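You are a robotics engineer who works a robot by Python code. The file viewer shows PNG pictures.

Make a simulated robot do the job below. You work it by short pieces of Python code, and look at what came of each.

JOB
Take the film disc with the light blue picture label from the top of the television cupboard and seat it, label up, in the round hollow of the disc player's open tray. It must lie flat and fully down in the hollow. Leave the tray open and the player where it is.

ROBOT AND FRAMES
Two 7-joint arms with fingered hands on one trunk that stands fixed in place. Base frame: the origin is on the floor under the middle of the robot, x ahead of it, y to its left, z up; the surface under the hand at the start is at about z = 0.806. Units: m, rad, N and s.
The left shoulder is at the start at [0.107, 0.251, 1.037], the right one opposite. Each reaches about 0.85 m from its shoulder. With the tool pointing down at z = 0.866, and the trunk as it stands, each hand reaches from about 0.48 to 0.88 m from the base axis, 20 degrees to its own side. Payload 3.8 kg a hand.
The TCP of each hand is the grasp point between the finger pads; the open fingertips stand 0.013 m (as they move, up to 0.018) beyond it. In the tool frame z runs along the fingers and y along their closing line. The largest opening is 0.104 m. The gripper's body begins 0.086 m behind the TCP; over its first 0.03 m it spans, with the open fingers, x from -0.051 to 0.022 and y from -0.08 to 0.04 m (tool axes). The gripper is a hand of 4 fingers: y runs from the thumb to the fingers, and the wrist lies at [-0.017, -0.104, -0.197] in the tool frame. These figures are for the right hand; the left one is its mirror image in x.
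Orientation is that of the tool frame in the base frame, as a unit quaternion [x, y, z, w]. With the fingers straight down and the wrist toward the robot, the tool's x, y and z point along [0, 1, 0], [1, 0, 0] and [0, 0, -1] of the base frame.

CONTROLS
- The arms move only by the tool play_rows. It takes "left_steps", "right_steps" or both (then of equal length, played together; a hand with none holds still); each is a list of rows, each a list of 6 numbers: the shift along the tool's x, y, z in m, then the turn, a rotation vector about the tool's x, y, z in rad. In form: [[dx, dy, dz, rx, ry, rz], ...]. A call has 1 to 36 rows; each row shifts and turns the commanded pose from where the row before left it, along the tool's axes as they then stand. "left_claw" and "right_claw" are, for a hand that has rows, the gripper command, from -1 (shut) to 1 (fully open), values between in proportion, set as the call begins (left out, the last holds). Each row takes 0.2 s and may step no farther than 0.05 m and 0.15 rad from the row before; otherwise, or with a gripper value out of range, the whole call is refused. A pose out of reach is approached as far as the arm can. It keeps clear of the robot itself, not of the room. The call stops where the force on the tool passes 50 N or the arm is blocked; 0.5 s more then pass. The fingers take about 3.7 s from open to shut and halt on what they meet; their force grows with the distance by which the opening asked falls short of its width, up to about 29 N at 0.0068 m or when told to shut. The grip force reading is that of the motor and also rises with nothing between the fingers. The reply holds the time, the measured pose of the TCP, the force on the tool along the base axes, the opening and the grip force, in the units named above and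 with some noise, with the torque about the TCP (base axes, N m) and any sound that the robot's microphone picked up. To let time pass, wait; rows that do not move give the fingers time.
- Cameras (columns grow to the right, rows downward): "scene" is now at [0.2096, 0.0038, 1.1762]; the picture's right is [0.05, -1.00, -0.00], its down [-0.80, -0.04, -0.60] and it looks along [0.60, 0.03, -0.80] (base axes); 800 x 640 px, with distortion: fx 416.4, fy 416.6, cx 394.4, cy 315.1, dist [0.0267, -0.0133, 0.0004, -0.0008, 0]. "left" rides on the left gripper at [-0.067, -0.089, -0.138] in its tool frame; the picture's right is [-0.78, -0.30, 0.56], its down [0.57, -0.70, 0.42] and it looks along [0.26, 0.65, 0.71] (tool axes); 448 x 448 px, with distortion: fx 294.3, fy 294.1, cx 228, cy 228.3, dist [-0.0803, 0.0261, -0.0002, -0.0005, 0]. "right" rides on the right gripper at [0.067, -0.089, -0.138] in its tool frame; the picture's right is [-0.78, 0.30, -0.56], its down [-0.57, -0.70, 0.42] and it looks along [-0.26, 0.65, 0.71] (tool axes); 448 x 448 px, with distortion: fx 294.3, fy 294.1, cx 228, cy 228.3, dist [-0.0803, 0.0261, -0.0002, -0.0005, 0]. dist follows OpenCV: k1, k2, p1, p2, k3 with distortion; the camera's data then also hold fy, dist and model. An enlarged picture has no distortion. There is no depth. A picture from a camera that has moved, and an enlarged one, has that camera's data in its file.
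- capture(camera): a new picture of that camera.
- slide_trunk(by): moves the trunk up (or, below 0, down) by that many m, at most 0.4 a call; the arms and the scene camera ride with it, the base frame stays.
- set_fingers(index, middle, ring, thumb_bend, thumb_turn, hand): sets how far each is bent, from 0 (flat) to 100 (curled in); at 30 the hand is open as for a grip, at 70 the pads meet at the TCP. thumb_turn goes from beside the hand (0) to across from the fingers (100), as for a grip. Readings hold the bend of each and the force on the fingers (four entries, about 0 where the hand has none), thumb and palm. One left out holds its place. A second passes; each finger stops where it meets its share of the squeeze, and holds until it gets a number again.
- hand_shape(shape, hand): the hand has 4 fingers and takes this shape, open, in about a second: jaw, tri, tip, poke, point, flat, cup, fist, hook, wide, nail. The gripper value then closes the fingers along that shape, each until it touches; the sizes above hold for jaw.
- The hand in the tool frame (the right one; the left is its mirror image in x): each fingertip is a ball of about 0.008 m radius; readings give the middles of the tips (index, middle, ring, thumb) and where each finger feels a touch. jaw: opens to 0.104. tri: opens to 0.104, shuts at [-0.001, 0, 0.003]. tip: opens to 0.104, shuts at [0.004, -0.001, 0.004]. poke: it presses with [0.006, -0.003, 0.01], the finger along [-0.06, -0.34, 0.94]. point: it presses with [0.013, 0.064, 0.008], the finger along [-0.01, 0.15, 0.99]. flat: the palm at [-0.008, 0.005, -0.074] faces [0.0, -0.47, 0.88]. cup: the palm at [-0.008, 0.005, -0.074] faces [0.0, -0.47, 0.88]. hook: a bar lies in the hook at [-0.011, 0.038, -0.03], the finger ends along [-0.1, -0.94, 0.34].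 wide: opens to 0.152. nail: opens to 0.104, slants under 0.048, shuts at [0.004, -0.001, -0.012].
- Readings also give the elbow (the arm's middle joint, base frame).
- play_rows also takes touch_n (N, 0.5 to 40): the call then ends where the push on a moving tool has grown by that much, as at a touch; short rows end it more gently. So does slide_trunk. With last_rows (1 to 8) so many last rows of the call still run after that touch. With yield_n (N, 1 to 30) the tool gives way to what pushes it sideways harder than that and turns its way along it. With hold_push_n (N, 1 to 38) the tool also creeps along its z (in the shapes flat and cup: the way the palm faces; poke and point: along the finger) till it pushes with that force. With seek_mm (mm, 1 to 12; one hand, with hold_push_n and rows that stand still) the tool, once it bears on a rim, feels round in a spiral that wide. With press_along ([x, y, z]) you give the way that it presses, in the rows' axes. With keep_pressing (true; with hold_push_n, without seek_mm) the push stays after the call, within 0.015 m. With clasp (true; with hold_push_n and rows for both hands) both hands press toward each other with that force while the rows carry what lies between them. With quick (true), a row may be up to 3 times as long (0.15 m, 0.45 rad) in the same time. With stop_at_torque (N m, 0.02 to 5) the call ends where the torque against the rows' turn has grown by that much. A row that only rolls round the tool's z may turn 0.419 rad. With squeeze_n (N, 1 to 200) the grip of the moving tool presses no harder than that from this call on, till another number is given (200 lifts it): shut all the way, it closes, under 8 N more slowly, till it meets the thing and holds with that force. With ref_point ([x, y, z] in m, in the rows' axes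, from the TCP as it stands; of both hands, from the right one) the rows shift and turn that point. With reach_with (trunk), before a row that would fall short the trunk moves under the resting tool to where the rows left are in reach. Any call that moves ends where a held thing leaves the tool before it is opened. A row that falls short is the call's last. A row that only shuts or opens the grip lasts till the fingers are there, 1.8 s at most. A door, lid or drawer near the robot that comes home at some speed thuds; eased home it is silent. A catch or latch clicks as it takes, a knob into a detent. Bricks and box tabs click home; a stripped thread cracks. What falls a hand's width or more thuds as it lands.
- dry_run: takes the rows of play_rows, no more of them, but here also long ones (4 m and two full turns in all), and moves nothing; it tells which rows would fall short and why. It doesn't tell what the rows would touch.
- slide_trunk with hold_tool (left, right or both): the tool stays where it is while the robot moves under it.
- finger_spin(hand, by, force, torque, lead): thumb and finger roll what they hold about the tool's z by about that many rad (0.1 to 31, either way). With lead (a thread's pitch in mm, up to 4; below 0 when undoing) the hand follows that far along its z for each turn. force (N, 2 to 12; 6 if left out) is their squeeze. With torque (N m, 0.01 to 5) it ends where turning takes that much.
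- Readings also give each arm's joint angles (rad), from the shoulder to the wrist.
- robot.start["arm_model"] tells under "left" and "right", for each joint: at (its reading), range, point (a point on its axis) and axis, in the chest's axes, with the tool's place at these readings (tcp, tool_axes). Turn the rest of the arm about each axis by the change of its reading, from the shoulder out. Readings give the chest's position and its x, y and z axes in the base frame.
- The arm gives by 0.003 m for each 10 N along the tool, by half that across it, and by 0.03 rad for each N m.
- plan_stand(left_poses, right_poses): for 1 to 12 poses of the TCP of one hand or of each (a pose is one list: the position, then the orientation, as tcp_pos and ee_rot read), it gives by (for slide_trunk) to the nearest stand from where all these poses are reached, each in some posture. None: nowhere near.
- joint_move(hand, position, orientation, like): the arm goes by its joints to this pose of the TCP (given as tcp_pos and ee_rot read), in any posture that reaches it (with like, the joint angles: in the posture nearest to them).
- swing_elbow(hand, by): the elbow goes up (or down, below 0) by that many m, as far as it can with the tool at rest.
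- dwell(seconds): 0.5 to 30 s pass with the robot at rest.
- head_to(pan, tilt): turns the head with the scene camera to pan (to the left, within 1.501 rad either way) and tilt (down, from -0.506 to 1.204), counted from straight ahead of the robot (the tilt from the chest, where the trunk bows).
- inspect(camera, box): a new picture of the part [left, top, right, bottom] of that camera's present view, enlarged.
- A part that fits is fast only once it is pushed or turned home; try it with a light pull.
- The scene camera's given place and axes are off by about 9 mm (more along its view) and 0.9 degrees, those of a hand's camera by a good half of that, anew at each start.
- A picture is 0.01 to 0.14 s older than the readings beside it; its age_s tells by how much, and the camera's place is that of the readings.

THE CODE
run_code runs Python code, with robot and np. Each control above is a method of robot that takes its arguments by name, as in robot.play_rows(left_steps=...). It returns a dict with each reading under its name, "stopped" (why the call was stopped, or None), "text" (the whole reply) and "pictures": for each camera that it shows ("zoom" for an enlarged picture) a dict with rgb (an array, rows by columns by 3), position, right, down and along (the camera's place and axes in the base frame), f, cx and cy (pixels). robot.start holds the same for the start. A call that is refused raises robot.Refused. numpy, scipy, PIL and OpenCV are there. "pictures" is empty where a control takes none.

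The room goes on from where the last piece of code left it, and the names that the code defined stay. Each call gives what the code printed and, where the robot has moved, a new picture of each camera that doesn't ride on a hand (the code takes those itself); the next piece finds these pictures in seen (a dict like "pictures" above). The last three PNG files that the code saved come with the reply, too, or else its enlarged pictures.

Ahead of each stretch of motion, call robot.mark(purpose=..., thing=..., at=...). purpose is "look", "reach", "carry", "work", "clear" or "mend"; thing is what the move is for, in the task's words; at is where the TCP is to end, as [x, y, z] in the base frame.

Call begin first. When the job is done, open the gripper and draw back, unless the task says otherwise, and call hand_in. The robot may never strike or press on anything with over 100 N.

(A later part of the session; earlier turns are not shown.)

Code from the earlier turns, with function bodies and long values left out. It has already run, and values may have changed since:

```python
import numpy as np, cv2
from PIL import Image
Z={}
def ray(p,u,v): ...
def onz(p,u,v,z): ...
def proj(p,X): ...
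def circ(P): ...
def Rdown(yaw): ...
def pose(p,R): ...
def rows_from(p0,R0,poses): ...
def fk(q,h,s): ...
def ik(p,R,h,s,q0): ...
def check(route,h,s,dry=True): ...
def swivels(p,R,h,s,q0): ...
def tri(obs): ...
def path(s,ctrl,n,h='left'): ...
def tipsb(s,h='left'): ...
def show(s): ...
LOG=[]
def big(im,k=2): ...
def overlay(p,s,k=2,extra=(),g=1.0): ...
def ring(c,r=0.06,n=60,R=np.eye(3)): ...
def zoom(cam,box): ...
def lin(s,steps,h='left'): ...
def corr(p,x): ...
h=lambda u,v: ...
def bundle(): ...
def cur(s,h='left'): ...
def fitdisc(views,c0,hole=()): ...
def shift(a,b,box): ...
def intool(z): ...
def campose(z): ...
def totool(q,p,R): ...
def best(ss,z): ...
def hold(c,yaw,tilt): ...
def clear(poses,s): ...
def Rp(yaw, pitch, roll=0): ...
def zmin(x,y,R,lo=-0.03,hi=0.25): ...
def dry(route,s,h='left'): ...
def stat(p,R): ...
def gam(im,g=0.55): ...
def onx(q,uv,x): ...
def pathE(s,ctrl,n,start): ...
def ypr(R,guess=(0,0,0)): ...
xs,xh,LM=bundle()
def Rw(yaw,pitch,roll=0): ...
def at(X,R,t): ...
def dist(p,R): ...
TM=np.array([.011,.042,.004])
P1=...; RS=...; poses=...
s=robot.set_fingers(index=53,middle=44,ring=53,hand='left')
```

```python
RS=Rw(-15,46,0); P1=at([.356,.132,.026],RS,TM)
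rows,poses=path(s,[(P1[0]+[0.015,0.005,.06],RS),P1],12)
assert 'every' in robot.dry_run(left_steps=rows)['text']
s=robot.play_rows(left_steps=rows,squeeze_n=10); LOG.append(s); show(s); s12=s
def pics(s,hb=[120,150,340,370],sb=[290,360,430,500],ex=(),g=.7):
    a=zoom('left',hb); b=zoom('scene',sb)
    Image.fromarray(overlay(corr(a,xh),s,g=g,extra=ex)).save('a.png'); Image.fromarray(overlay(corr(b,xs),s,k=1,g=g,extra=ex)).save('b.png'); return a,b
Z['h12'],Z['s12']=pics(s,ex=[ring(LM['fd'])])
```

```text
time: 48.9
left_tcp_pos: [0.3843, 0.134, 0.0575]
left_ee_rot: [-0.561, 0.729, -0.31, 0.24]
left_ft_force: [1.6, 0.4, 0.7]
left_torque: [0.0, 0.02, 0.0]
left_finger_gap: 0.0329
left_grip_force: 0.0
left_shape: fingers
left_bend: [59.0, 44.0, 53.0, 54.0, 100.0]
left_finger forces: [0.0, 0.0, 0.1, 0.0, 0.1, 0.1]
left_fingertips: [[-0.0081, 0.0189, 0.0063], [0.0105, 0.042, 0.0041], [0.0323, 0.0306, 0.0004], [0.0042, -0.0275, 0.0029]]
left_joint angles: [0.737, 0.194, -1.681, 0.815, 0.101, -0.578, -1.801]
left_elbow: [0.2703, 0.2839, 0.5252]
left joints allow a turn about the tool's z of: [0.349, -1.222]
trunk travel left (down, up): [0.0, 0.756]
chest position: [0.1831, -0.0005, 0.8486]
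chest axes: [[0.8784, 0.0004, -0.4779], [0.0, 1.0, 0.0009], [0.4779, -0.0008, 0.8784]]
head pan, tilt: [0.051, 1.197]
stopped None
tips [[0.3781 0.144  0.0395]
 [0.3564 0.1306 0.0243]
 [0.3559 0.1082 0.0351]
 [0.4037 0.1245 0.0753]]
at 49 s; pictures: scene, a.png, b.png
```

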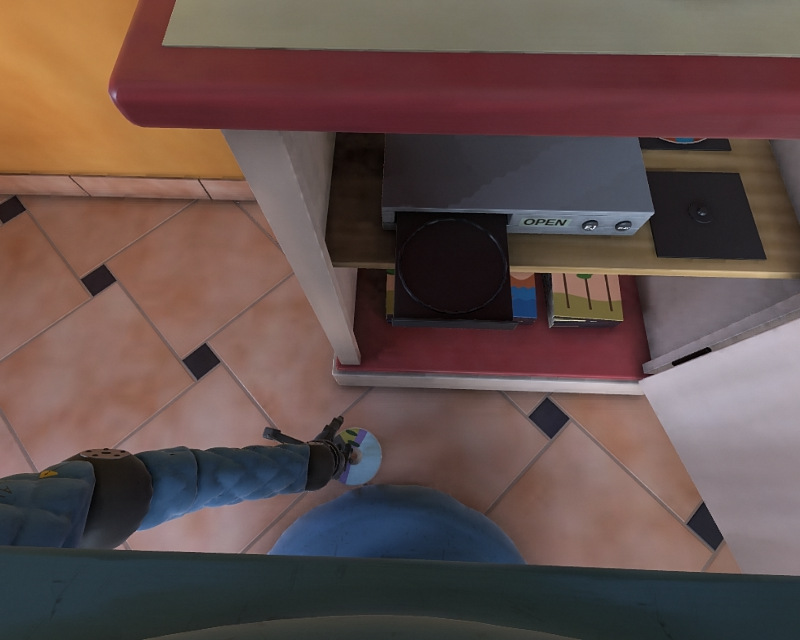

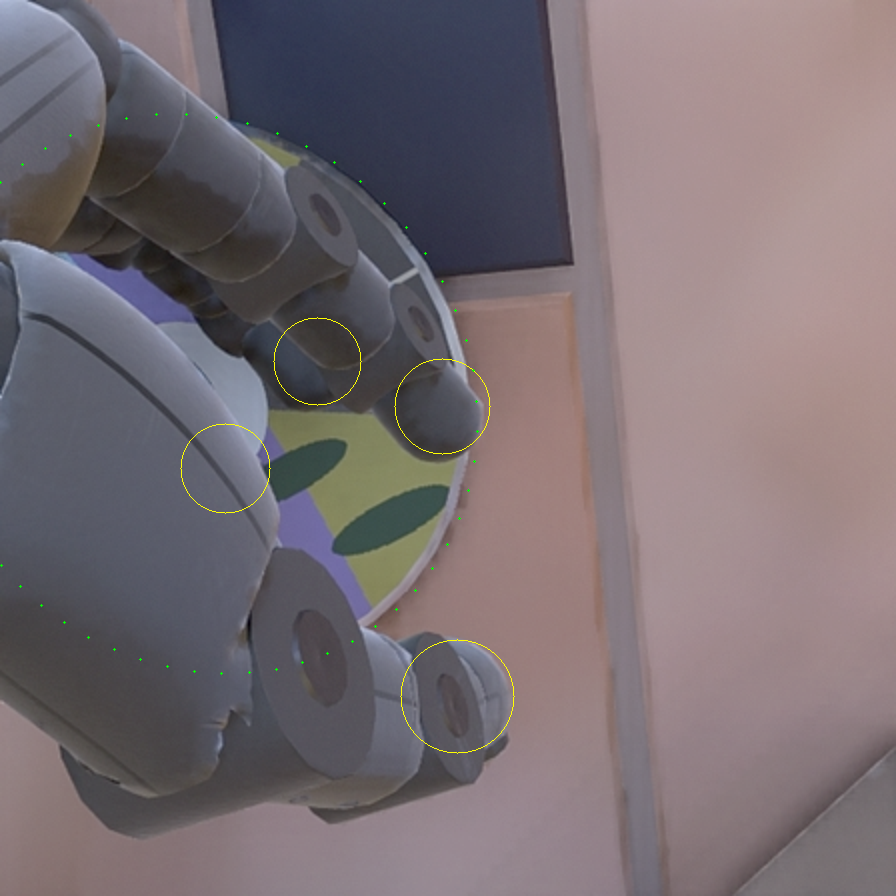

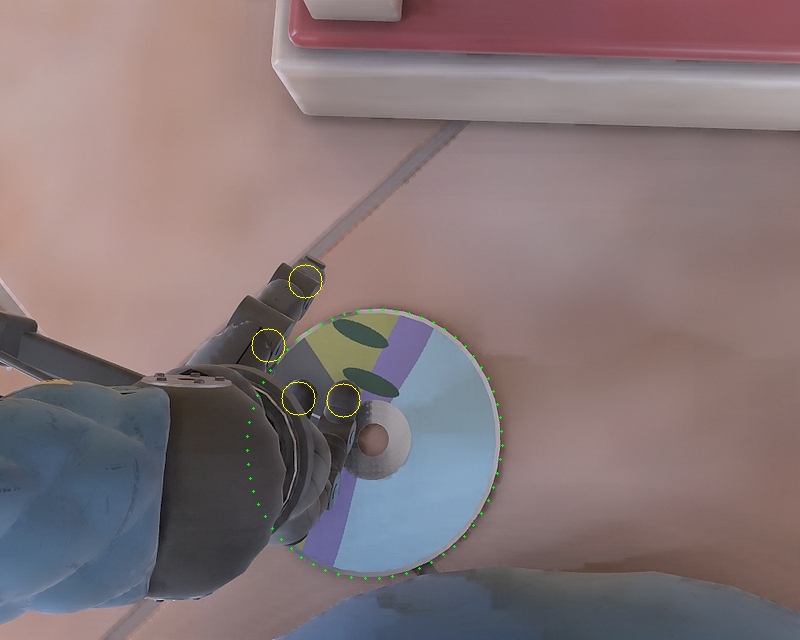

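```python
s=robot.play_rows(left_steps=lin(s,[[0,0,-0.004]]*2+[[0,0,-0.0015]]*10),touch_n=2.0); LOG.append(s); show(s); s13=s
Z['h13'],Z['s13']=pics(s,ex=[ring(LM['fd'])])
```

```text
time: 51.2
left_tcp_pos: [0.3841, 0.1351, 0.041]
left_ee_rot: [-0.561, 0.729, -0.31, 0.239]
left_ft_force: [-0.2, -0.4, 0.2]
left_torque: [-0.03, 0.02, -0.01]
left_finger_gap: 0.044
left_grip_force: 0.3
left_shape: fingers
left_bend: [53.0, 44.0, 53.0, 54.0, 100.0]
left_finger forces: [0.1, 0.3, 0.0, 0.1, 0.0, 0.0]
left_fingertips: [[-0.0085, 0.0301, 0.0034], [0.0105, 0.042, 0.0041], [0.0323, 0.0306, 0.0004], [0.0042, -0.0275, 0.0029]]
left_touch: [-, [0.0109, 0.0591, -0.0025], -, -]
left_joint angles: [0.724, 0.119, -1.682, 0.646, 0.115, -0.483, -1.815]
left_elbow: [0.2663, 0.2584, 0.524]
left joints allow a turn about the tool's z of: [0.175, -0.873]
trunk travel left (down, up): [0.0, 0.756]
chest position: [0.1831, -0.0006, 0.8486]
chest axes: [[0.8784, 0.0004, -0.4779], [0.0, 1.0, 0.0009], [0.4779, -0.0008, 0.8784]]
head pan, tilt: [0.051, 1.197]
stopped in row 9 (left hand): the force on the tool changed by as much as was asked; the commanded pose now lies on the row's line, as far along as the tool got
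stopped stopped in row 9 (left hand): the force on the tool changed by as much as was asked; the commanded pose now lies on the row's line, as far along as the tool got
tips [[0.3685 0.148  0.017 ]
 [0.3561 0.1317 0.0079]
 [0.3556 0.1092 0.0187]
 [0.4035 0.1256 0.0588]]
at 51 s; pictures: scene, a.png, b.png
```

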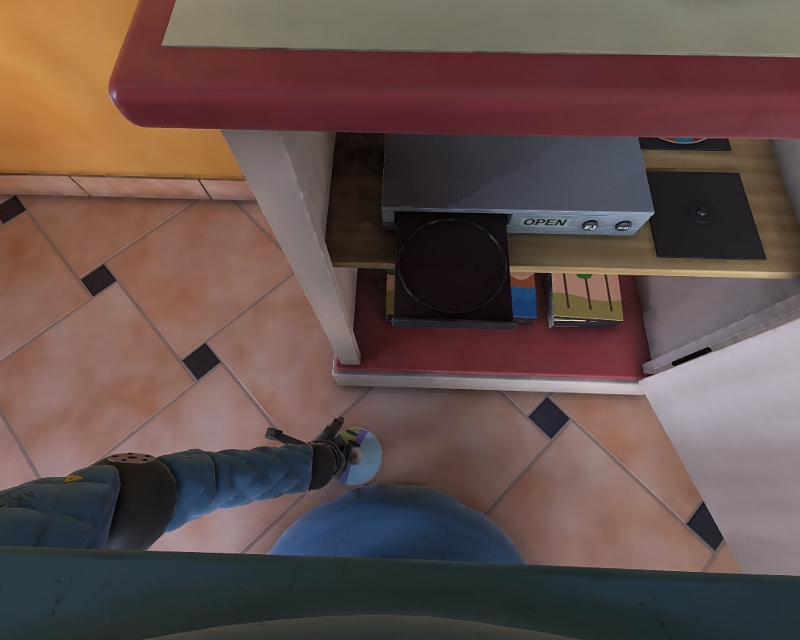

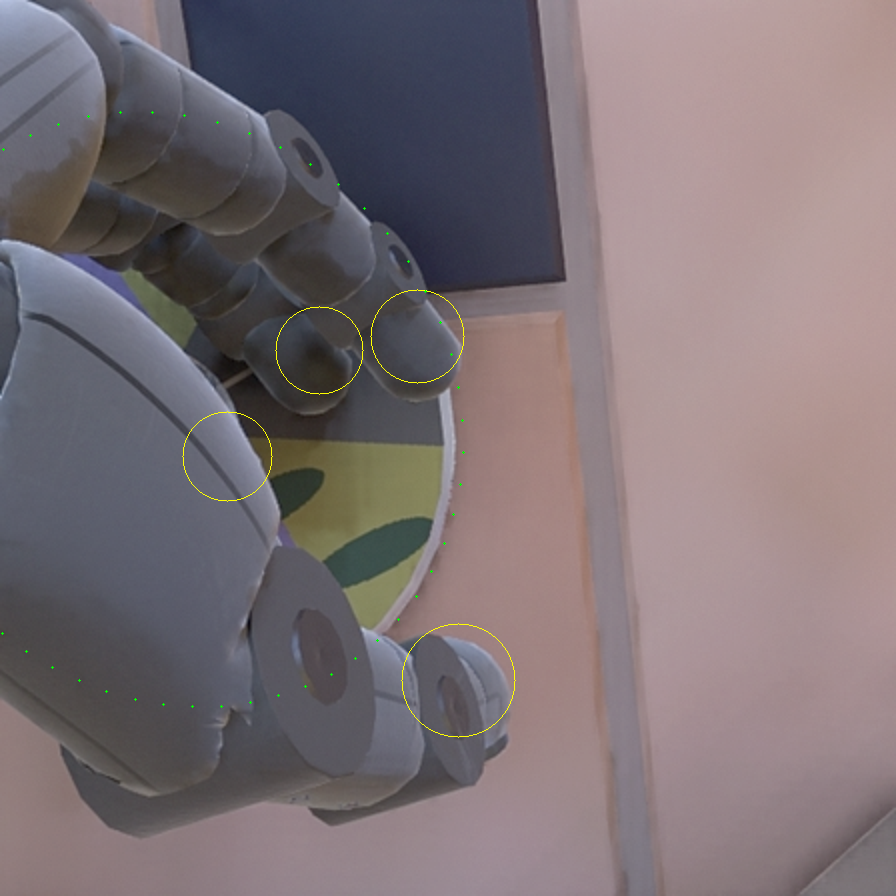

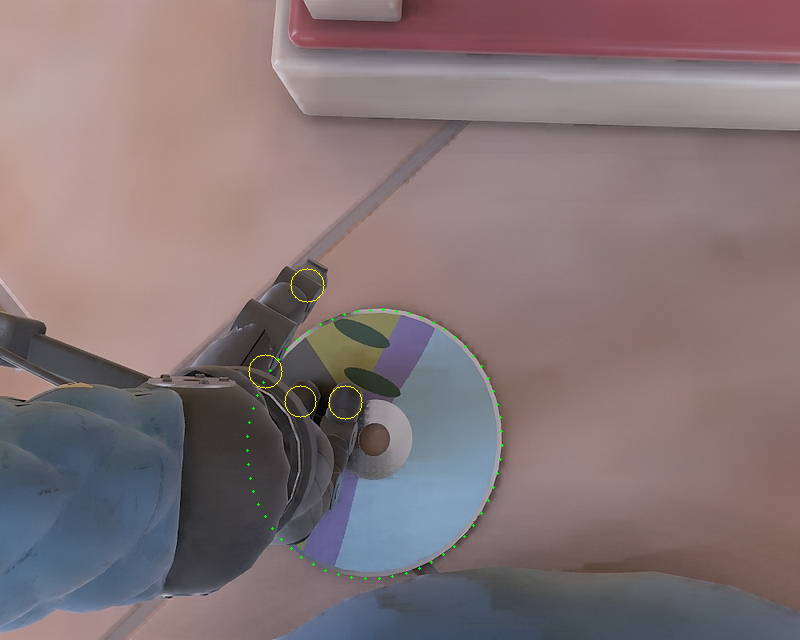

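```python
def ease(D,n):
    u=np.arange(n+1)/n; u=0.25*u+0.75*(3*u**2-2*u**3); return np.diff(u)[:,None]*np.array(D,float)
p,R=cur(s); D=np.array([0.064,0.028,0])
rows=[[0.]*6]*2+lin(s,ease(D,11)); print(dist(p+D,R))
d=robot.dry_run(left_steps=rows); print(d['text']); assert 'every' in d['text']
robot.mark(purpose='mend',thing='fallen film disc: slide it to the plinth',at=list(map(float,p+D)))
s=robot.play_rows(left_steps=rows,hold_push_n=2.5,press_along=list(map(float,R.T@[0,0,-1]))); LOG.append(s); show(s); s14=s
Z['h14'],Z['s14']=pics(s,ex=[ring(LM['fd']+D)])
```

```text
0.6189
every row is in reach
left fingertips at the last pose, as now bent (base frame): [[0.433, 0.176, 0.019], [0.42, 0.159, 0.011], [0.42, 0.137, 0.022], [0.467, 0.153, 0.062]]
time: 54.2
left_tcp_pos: [0.4484, 0.1627, 0.0415]
left_ee_rot: [-0.562, 0.729, -0.308, 0.238]
left_ft_force: [-1.4, -0.4, 3.7]
left_torque: [0.0, 0.19, 0.01]
left_finger_gap: 0.044
left_grip_force: 1.6
left_shape: fingers
left_bend: [53.0, 44.0, 53.0, 54.0, 100.0]
left_finger forces: [0.0, 3.1, 0.0, 0.0, 0.0, 0.1]
left_fingertips: [[-0.0085, 0.0301, 0.0034], [0.0122, 0.0416, 0.0031], [0.0323, 0.0306, 0.0004], [0.0042, -0.0275, 0.0029]]
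left_touch: [-, [0.0107, 0.0592, -0.0028], -, -]
left_joint angles: [0.826, 0.07, -1.717, 0.438, 0.489, -0.342, -2.135]
left_elbow: [0.2957, 0.2429, 0.5324]
left joints allow a turn about the tool's z of: [0.175, -0.175]
trunk travel left (down, up): [0.0, 0.756]
chest position: [0.1832, -0.0006, 0.8486]
chest axes: [[0.8784, 0.0005, -0.478], [0.0, 1.0, 0.001], [0.478, -0.0009, 0.8784]]
head pan, tilt: [0.051, 1.197]
stopped None
tips [[0.4326 0.1756 0.0175]
 [0.4194 0.1577 0.0095]
 [0.4199 0.1368 0.0192]
 [0.4679 0.1532 0.0592]]
at 54 s; pictures: scene, a.png, b.png
```

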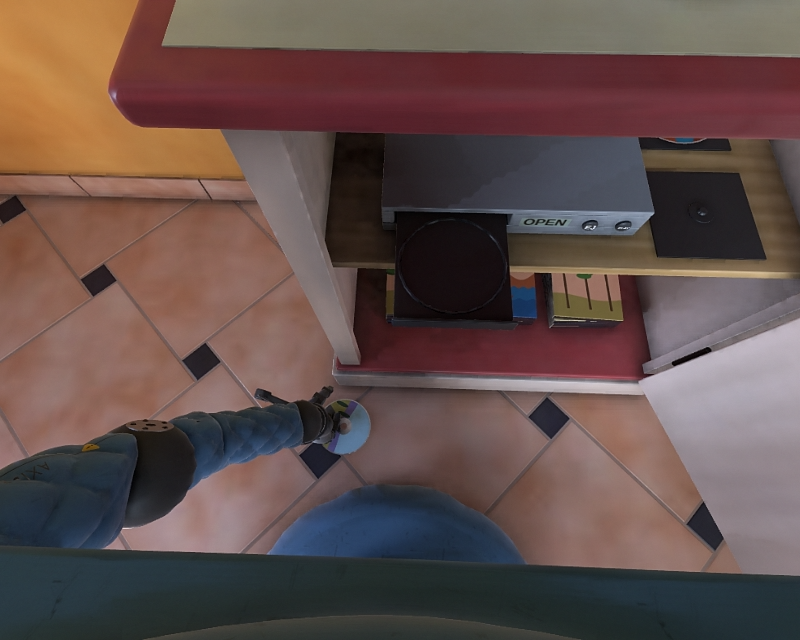

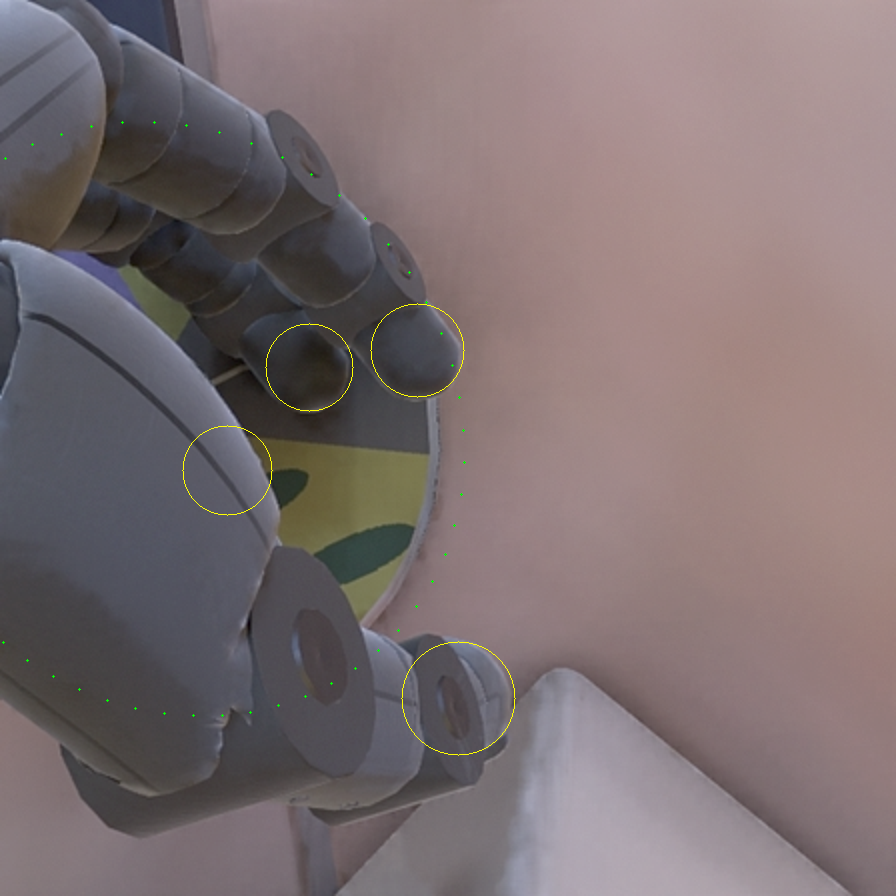

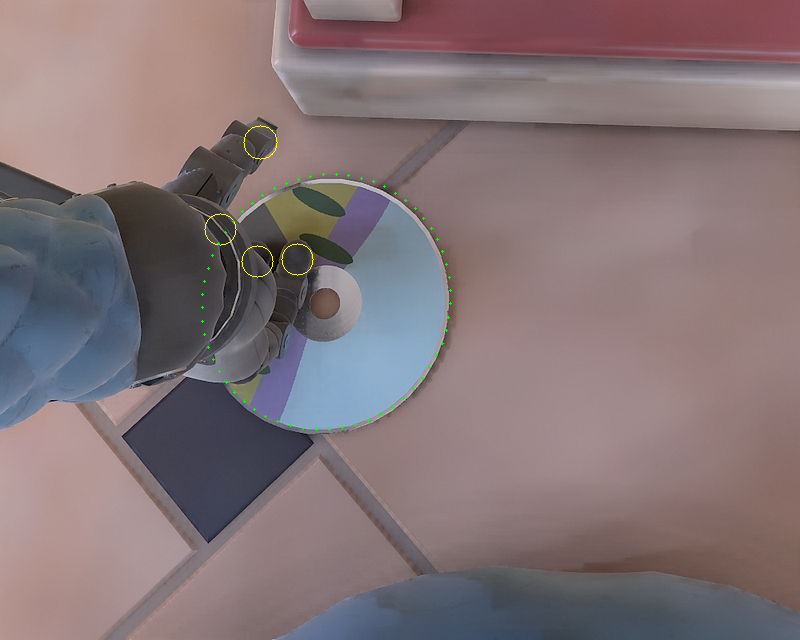

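```python
Cf=onz(corr(Z['s14'],xs),325,303,.0012); print(Cf)
q=intool(Z['h14']); B=onx(q,h(415,354),-.0085)
for w in (.008,.009,.0105):
    Dp=onx(q,h(400,260),-.0085-w); Pp=onx(q,h(307,157),-.0085-w); v=B-Dp; print(B,Dp,Pp,np.hypot(v[1],v[2]),np.degrees(np.arctan2(v[1],v[2])))
TM=np.array([.0105,.042,.0041]); p,R=cur(s)
for yaw in (-12,-20,-28):
  for ph in (36,42,48,54):
    u=np.array([np.cos(np.radians(yaw)),np.sin(np.radians(yaw)),0]); X=Cf-0.068*u; RR=Rw(yaw,ph)
    print(yaw,ph,np.round(X,3),dry([(p+[0,0,.008],R),at([X[0],X[1],.018],RR,TM),at([X[0],X[1],.007],RR,TM)],s)[:120])
```

```text
[0.4019 0.1244 0.0012]
[-0.0085  0.0326  0.0069] [-0.0165  0.0424 -0.0039] [-0.0165  0.0521 -0.0256] 0.014567822827531348 -42.38887408671588
[-0.0085  0.0326  0.0069] [-0.0175  0.0398 -0.0064] [-0.0175  0.0493 -0.0278] 0.015145250580125136 -28.254295856643225
[-0.0085  0.0326  0.0069] [-0.019   0.0358 -0.0103] [-0.019  0.045 -0.031] 0.017506071509897365 -10.506963946007213
-12 36 [0.335 0.138 0.001] every row is in reach
-12 42 [0.335 0.138 0.001] every row is in reach
-12 48 [0.335 0.138 0.001] left hand would fall short: row 3 (row 3: the arm would meet the robot's body; short by 0.005 m and 0.0 rad; no clear po
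-12 54 [0.335 0.138 0.001] left hand would fall short: row 2, 3 (row 2: the arm would meet the robot's body; short by 0.014 m and 0.017 rad; no cle
-20 36 [0.338 0.148 0.001] every row is in reach
-20 42 [0.338 0.148 0.001] every row is in reach
-20 48 [0.338 0.148 0.001] every row is in reach
-20 54 [0.338 0.148 0.001] left hand would fall short: row 2, 3 (row 2: the arm would meet the robot's body; short by 0.004 m and 0.0 rad; no clear
-28 36 [0.342 0.156 0.001] every row is in reach
-28 42 [0.342 0.156 0.001] every row is in reach
-28 48 [0.342 0.156 0.001] every row is in reach
-28 54 [0.342 0.156 0.001] every row is in reach
at 54 s; pictures: scene
```

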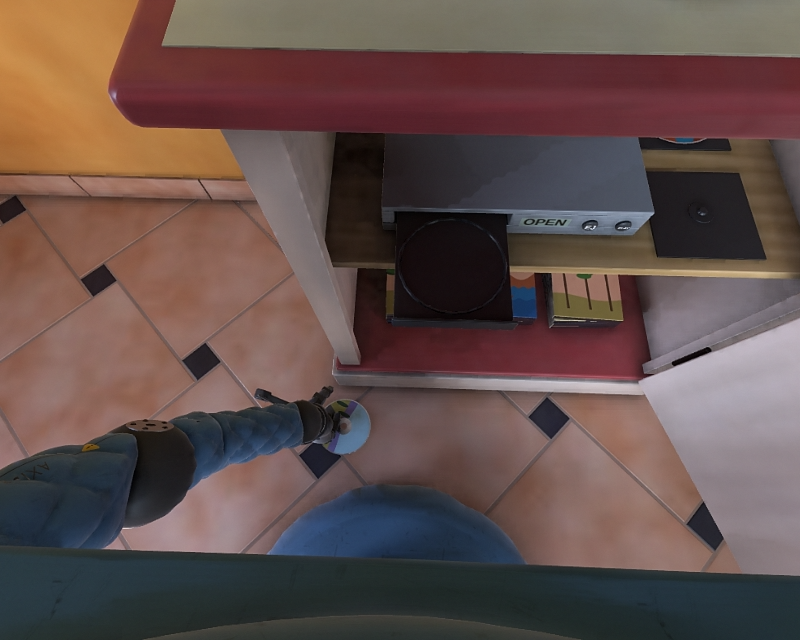

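```python
RN=Rw(-14,43); X=np.array([0.3335,0.138,0.015]); P=at(X,RN,TM)
robot.mark(purpose='mend',thing='fallen film disc: get a fingernail under its rim',at=list(map(float,P[0]+[0.035,0,-.008])))
rows,poses=path(s,[(p+[0,0,.011],R),(p+[-.008,-.002,.012],R),(P[0]+[0,0,.008],RN),P],11)
assert 'every' in robot.dry_run(left_steps=rows)['text']
s=robot.play_rows(left_steps=rows); LOG.append(s); print(tipsb(s)[1],s['stopped'])
s=robot.play_rows(left_steps=lin(s,[[0,0,-0.0015]]*9),touch_n=2.0); LOG.append(s); show(s); s15=s
Z['h15'],Z['s15']=pics(s,ex=[ring(Cf)])
Image.fromarray(big(gam(zoom('left',[165,205,245,285])['rgb'],.5))).save('c.png')
```

```text
[0.333  0.1394 0.0153] None
time: 58.9
left_tcp_pos: [0.3636, 0.1427, 0.0392]
left_ee_rot: [-0.571, 0.734, -0.29, 0.226]
left_ft_force: [-0.4, 0.3, 0.6]
left_torque: [0.01, 0.03, 0.0]
left_finger_gap: 0.044
left_grip_force: 0.0
left_shape: fingers
left_bend: [53.0, 44.0, 53.0, 54.0, 100.0]
left_finger forces: [0.1, 0.8, 0.0, 0.1, 0.1, 0.0]
left_fingertips: [[-0.0085, 0.0301, 0.0034], [0.011, 0.0419, 0.0031], [0.0323, 0.0306, 0.0004], [0.0042, -0.0275, 0.0029]]
left_touch: [-, [0.0109, 0.0482, 0.0098], -, -]
left_joint angles: [0.71, 0.138, -1.682, 0.675, 0.185, -0.506, -1.866]
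left_elbow: [0.2619, 0.2665, 0.5238]
left joints allow a turn about the tool's z of: [0.175, -1.047]
trunk travel left (down, up): [0.0, 0.756]
chest position: [0.1831, -0.0006, 0.8486]
chest axes: [[0.8784, 0.0004, -0.4779], [0.0, 1.0, 0.0009], [0.4779, -0.0008, 0.8784]]
head pan, tilt: [0.051, 1.197]
stopped in row 7 (left hand): the force on the tool changed by as much as was asked; the commanded pose now lies on the row's line, as far along as the tool got
stopped stopped in row 7 (left hand): the force on the tool changed by as much as was asked; the commanded pose now lies on the row's line, as far along as the tool got
tips [[0.3467 0.1558 0.0161]
 [0.3333 0.139  0.0083]
 [0.3343 0.1168 0.018 ]
 [0.3839 0.1332 0.0559]]
at 59 s; pictures: scene, a.png, b.png, c.png
```

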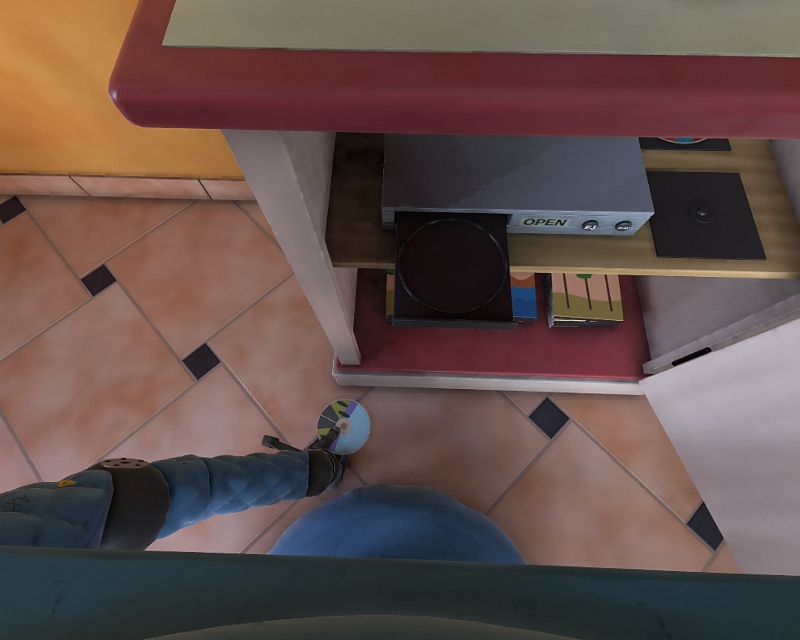

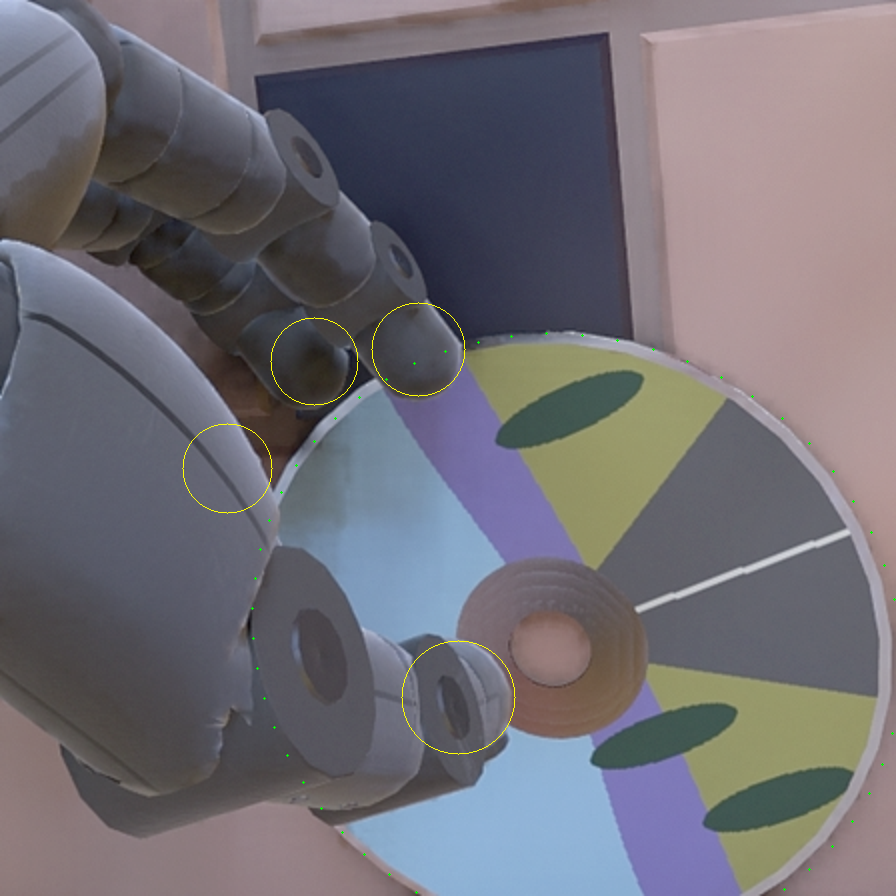

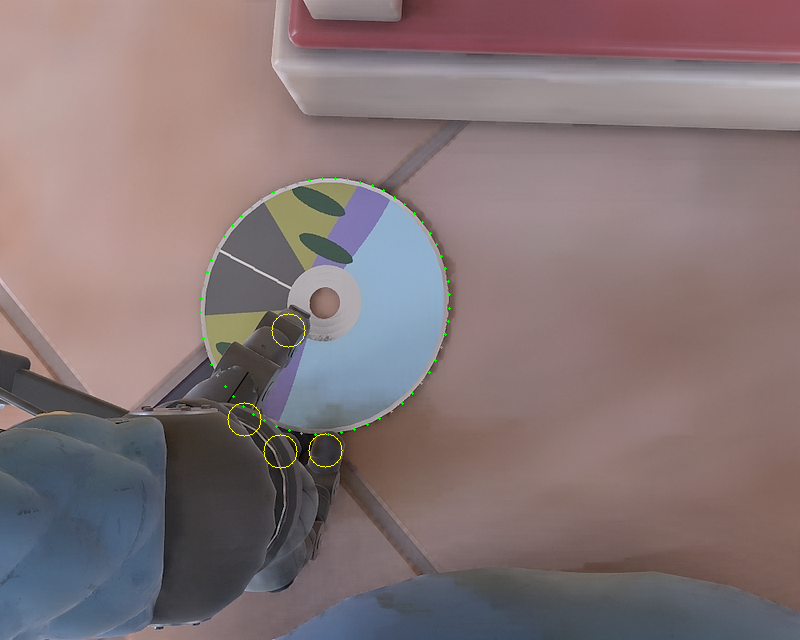

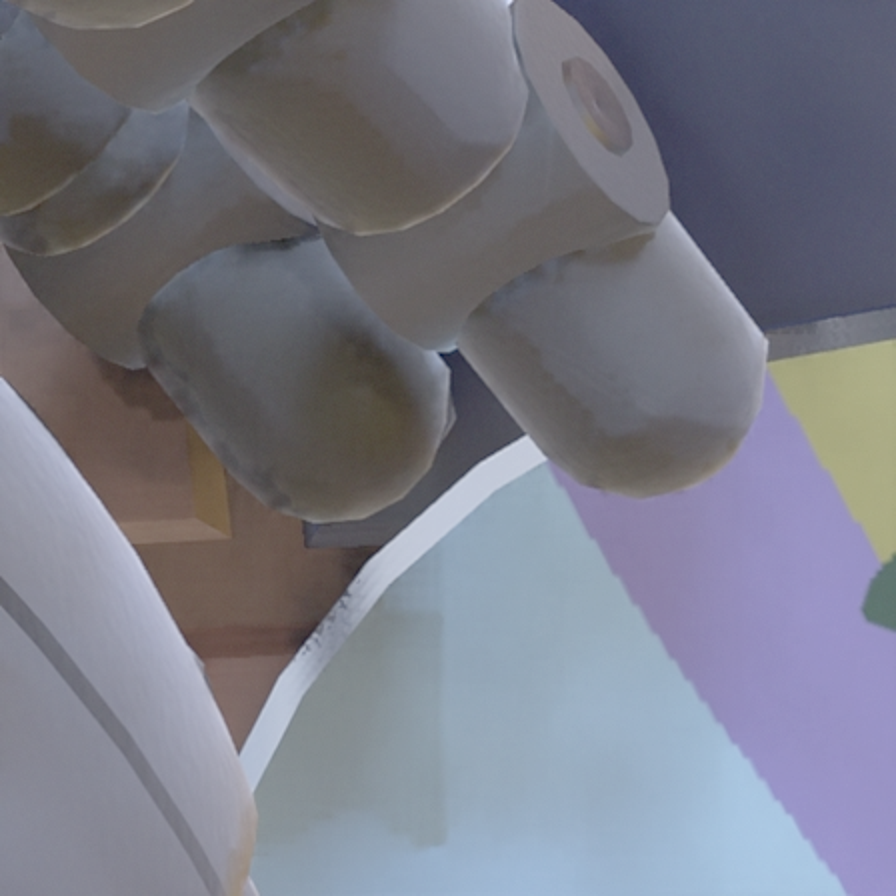

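```python
NAIL=np.array([.0108,.0483,.0098])
def nailw(s):
    p,R=cur(s); return p+R@NAIL
X0=nailw(s); RN=Rw(-12,53); P=at(X0+[0.033,-0.005,0],RN,NAIL)
rows,poses=path(s,[P],10); rows=[[0.]*6]+rows
d=robot.dry_run(left_steps=rows); print(d['text']); assert 'every' in d['text']
s=robot.play_rows(left_steps=rows,hold_push_n=2,press_along=list(map(float,Rw(-13,48).T@[0,0,-1]))); LOG.append(s); show(s); s16=s; print(nailw(s))
Z['h16'],Z['s16']=pics(s,ex=[ring(Cf)])
Image.fromarray(big(gam(zoom('left',[165,205,245,285])['rgb'],.5))).save('c.png')
```

```text
every row is in reach
left fingertips at the last pose, as now bent (base frame): [[0.376, 0.151, 0.018], [0.364, 0.133, 0.009], [0.365, 0.112, 0.021], [0.406, 0.132, 0.066]]
time: 61.7
left_tcp_pos: [0.3869, 0.1401, 0.0454]
left_ee_rot: [-0.564, 0.696, -0.346, 0.279]
left_ft_force: [-1.6, 1.0, 5.4]
left_torque: [-0.01, 0.27, -0.02]
left_finger_gap: 0.044
left_grip_force: 3.1
left_shape: fingers
left_bend: [53.0, 44.0, 53.0, 54.0, 100.0]
left_finger forces: [0.0, 4.7, 0.1, 0.0, 0.0, 0.0]
left_fingertips: [[-0.0085, 0.0301, 0.0034], [0.0104, 0.0421, 0.0033], [0.0323, 0.0306, 0.0004], [0.0042, -0.0275, 0.0029]]
left_touch: [-, [0.0112, 0.0616, -0.0046], -, -]
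left_joint angles: [0.661, 0.124, -1.592, 0.627, -0.25, -0.456, -1.532]
left_elbow: [0.2472, 0.2597, 0.5249]
left joints allow a turn about the tool's z of: [0.0, -0.873]
trunk travel left (down, up): [0.0, 0.756]
chest position: [0.1829, -0.0007, 0.8487]
chest axes: [[0.8785, 0.0005, -0.4777], [0.0, 1.0, 0.001], [0.4777, -0.0009, 0.8785]]
head pan, tilt: [0.051, 1.197]
stopped None
tips [[0.3735 0.1516 0.0194]
 [0.3624 0.1346 0.0099]
 [0.3624 0.1122 0.0209]
 [0.4046 0.1321 0.0656]]
[0.3637 0.1339 0.001 ]
at 62 s; pictures: scene, a.png, b.png, c.png
```

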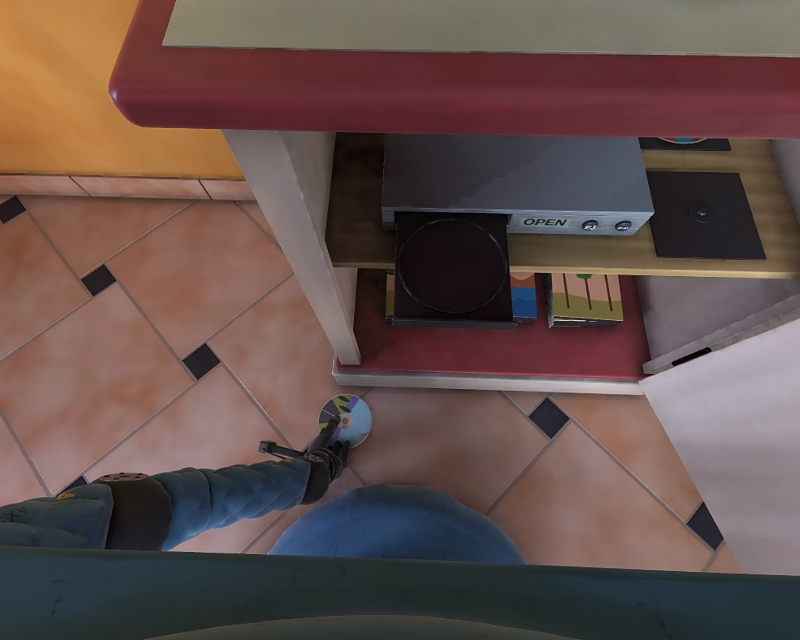

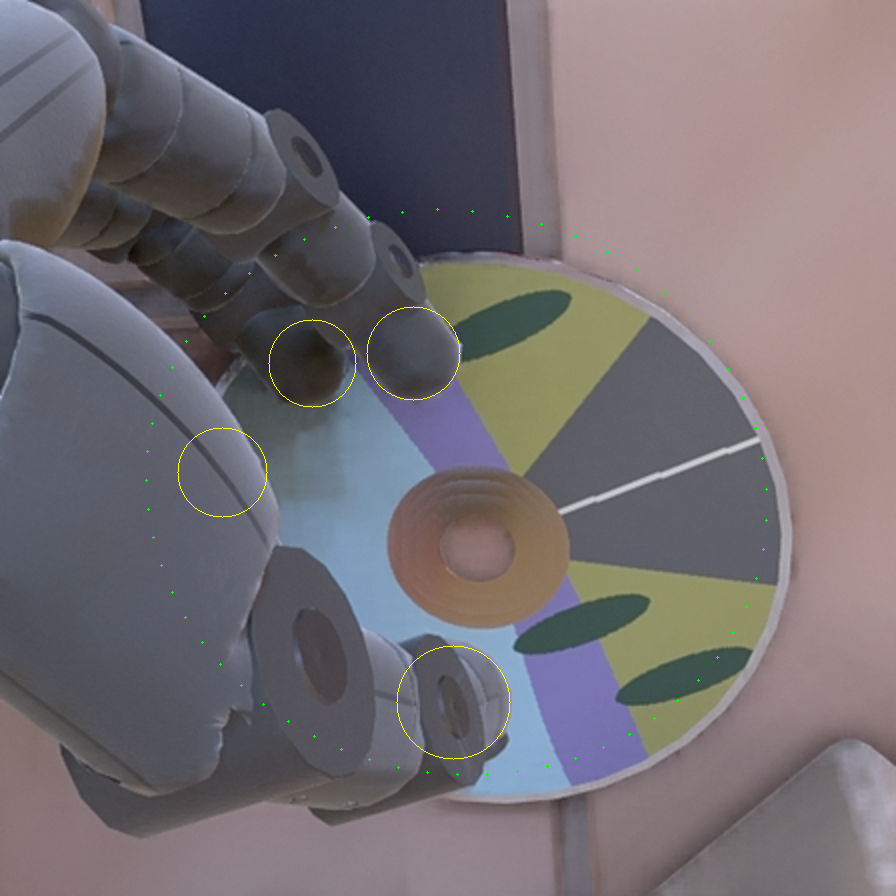

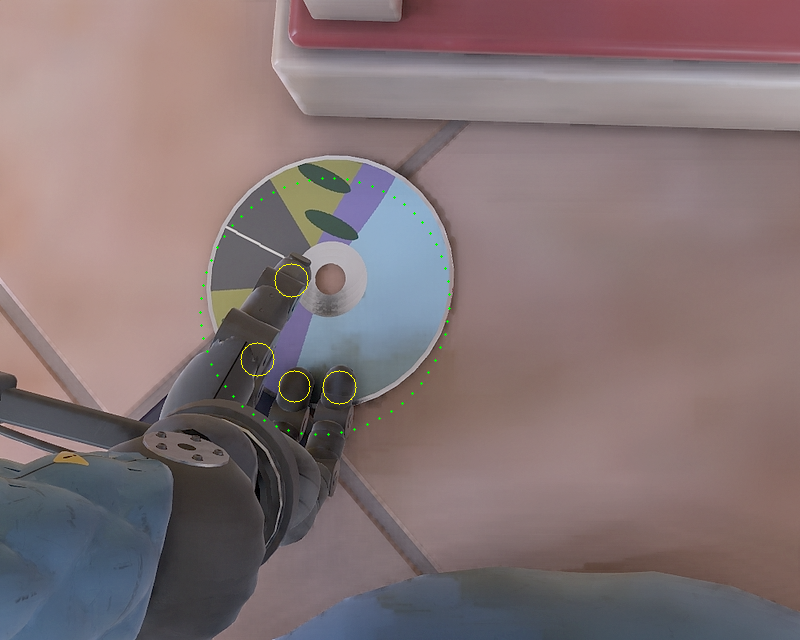

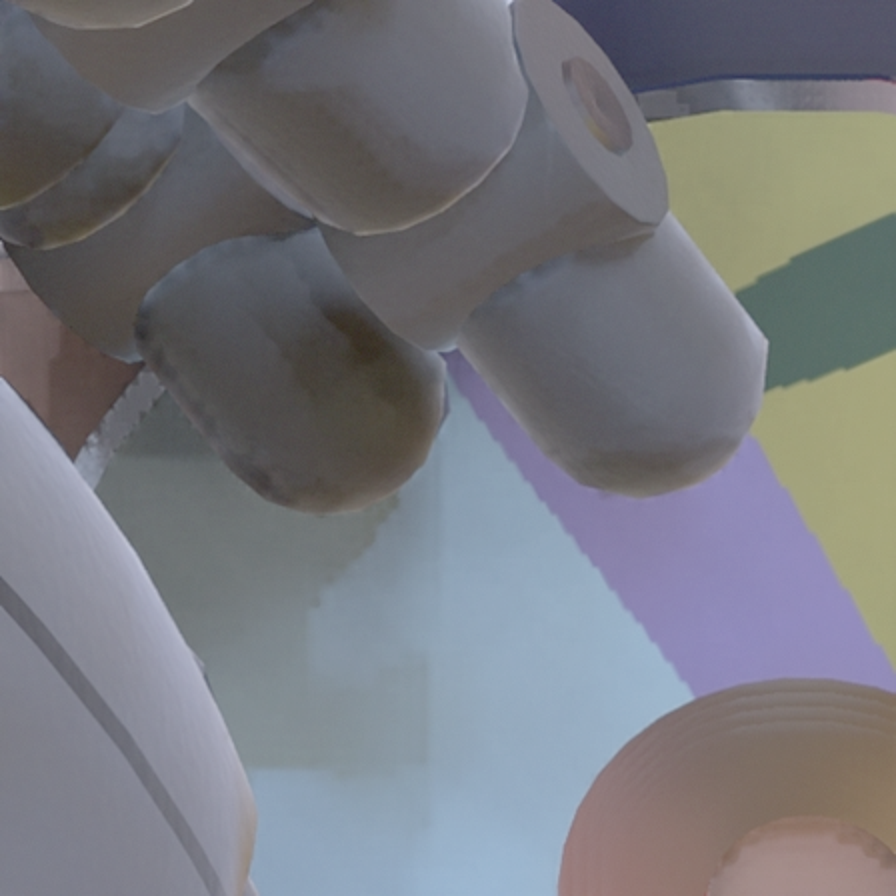

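```python
Cf=onz(corr(Z['s16'],xs),330,279,.0012); print(Cf)
p,R=cur(s); RN=Rw(-11,38); P=at([Cf[0]-0.0715,Cf[1]+0.011,0.0135],RN,TM)
rows,poses=path(s,[(p+[0,0,.007],R),(P[0]+[0,0,.004],RN),P],7)
d=dry(poses+[at([Cf[0]-0.0715,Cf[1]+0.011,0.006],RN,TM),at([.372,Cf[1]+0.008,0.006],RN,TM)],s); print(d); assert 'every' in d
s=robot.play_rows(left_steps=rows); LOG.append(s); print(tipsb(s)[1],s['stopped'])
s=robot.play_rows(left_steps=lin(s,[[0,0,-0.0015]]*8),touch_n=2.0); LOG.append(s); print(tipsb(s)[1],s.get('left_touch'),s['left_finger forces'],s['stopped'])
p,R=cur(s)
s=robot.play_rows(left_steps=[[0.]*6]+lin(s,ease([0.023,-0.002,0],8)),hold_push_n=2,press_along=list(map(float,R.T@[0,0,-1]))); LOG.append(s); show(s); s17=s
Z['h17'],Z['s17']=pics(s,ex=[ring(Cf)])
Image.fromarray(big(gam(zoom('left',[165,205,245,285])['rgb'],.5))).save('c.png')
```

```text
[0.4133 0.1228 0.0012]
every row is in reach
[0.3418 0.1345 0.0163] None
[0.3439 0.1328 0.0072] [None, [0.0112, 0.0469, 0.0088], None, None] [0.0, 0.5, 0.1, 0.1, 0.0, 0.1] stopped in row 6 (left hand): the force on the tool changed by as much as was asked; the commanded pose now lies on the row's line, as far along as the tool got
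time: 67.4
left_tcp_pos: [0.3992, 0.1373, 0.0358]
left_ee_rot: [-0.6, 0.73, -0.253, 0.209]
left_ft_force: [-0.8, 0.1, 1.7]
left_torque: [0.0, 0.13, -0.03]
left_finger_gap: 0.044
left_grip_force: 1.4
left_shape: fingers
left_bend: [53.0, 43.0, 53.0, 54.0, 100.0]
left_finger forces: [0.0, 1.8, 0.0, 0.1, 0.0, 0.0]
left_fingertips: [[-0.0085, 0.0301, 0.0034], [0.0104, 0.0421, 0.0033], [0.0323, 0.0306, 0.0004], [0.0042, -0.0275, 0.0029]]
left_touch: [-, [0.0109, 0.048, 0.0091], -, -]
left_joint angles: [0.78, 0.028, -1.66, 0.475, 0.572, -0.487, -2.19]
left_elbow: [0.2851, 0.2315, 0.5321]
left joints allow a turn about the tool's z of: [0.175, -0.524]
trunk travel left (down, up): [0.0, 0.756]
chest position: [0.1832, -0.0007, 0.8486]
chest axes: [[0.8784, 0.0005, -0.478], [0.0, 1.0, 0.001], [0.478, -0.0009, 0.8784]]
head pan, tilt: [0.051, 1.197]
stopped None
tips [[0.3797 0.1498 0.0145]
 [0.3668 0.1331 0.0071]
 [0.3697 0.1102 0.0165]
 [0.4213 0.1286 0.0506]]
at 67 s; pictures: scene, a.png, b.png, c.png
```

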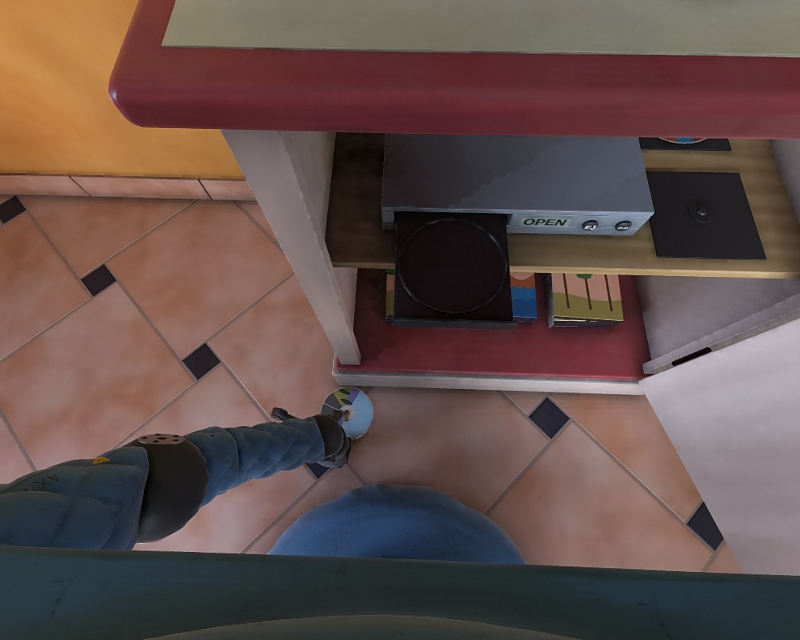

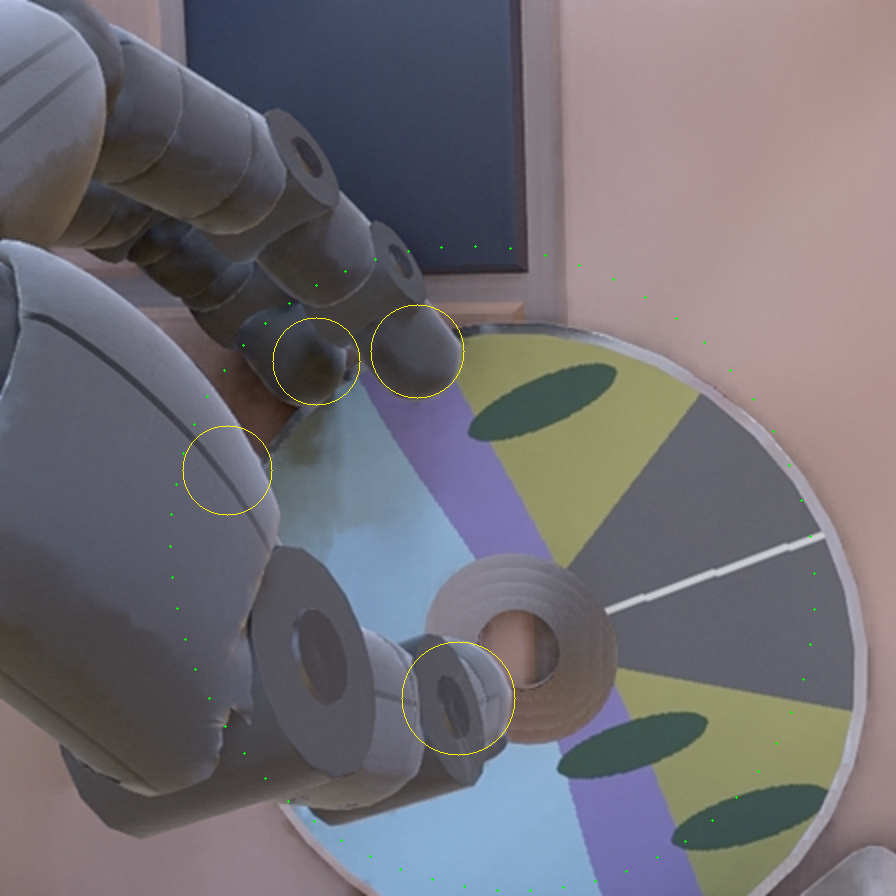

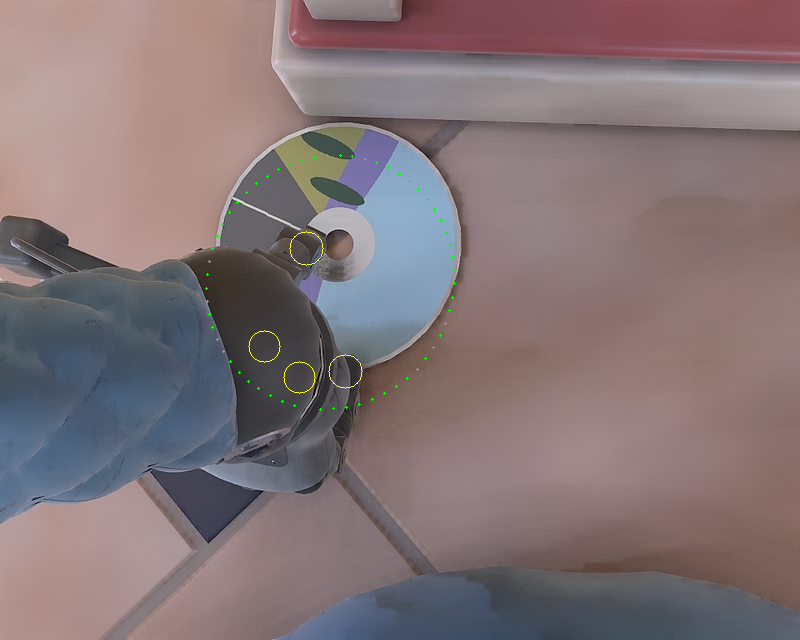

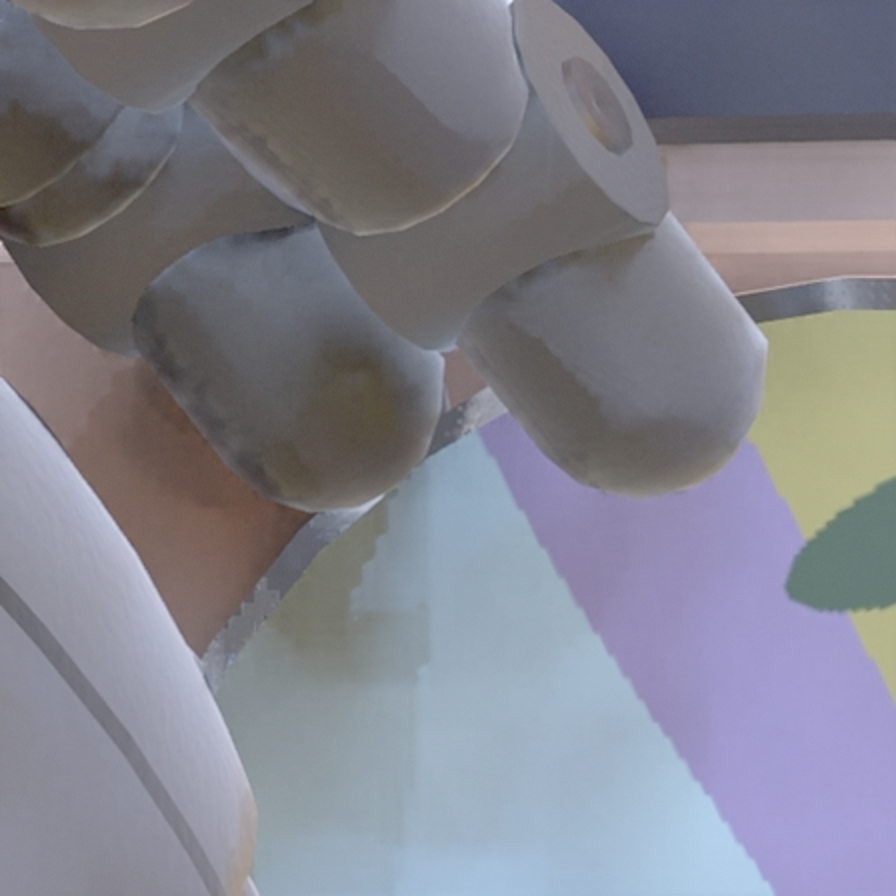

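```python
Cf=onz(corr(Z['s17'],xs),339,244,.0012); print(Cf)
p,R=cur(s)
s=robot.play_rows(left_steps=lin(s,[[0.001,0,0]]*5)+[[0.]*6]*2,hold_push_n=3,press_along=list(map(float,R.T@[0,0,-1]))); LOG.append(s); show(s); s18=s
Z['h18'],Z['s18']=pics(s,ex=[ring(Cf)])
Image.fromarray(big(gam(zoom('left',[165,205,245,285])['rgb'],.5))).save('c.png')
```

```text
[0.43   0.1197 0.0012]
time: 69.0
left_tcp_pos: [0.4022, 0.1358, 0.0379]
left_ee_rot: [-0.6, 0.731, -0.253, 0.205]
left_ft_force: [-3.5, 0.3, 2.7]
left_mean force: [-4.07, 0.35, 4.97]
left_torque: [-0.04, 0.24, 0.01]
left_finger_gap: 0.044
left_grip_force: 2.7
left_shape: fingers
left_bend: [53.0, 42.0, 53.0, 54.0, 100.0]
left_finger forces: [0.0, 5.5, 0.1, 0.0, 0.0, 0.0]
left_fingertips: [[-0.0085, 0.0301, 0.0034], [0.0111, 0.0445, 0.003], [0.0323, 0.0306, 0.0004], [0.0042, -0.0275, 0.0029]]
left_touch: [-, [0.0108, 0.0469, 0.0097], -, -]
left_joint angles: [0.789, 0.023, -1.653, 0.468, 0.602, -0.49, -2.224]
left_elbow: [0.2887, 0.2323, 0.5318]
left joints allow a turn about the tool's z of: [0.175, -0.698]
trunk travel left (down, up): [0.0, 0.756]
chest position: [0.1832, -0.0006, 0.8485]
chest axes: [[0.8783, 0.0005, -0.478], [0.0, 1.0, 0.001], [0.478, -0.0009, 0.8783]]
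head pan, tilt: [0.051, 1.197]
stopped None
tips [[0.3826 0.1483 0.0167]
 [0.3674 0.1313 0.0082]
 [0.3724 0.1087 0.0189]
 [0.4244 0.1271 0.0526]]
at 69 s; pictures: scene, a.png, b.png, c.png
```

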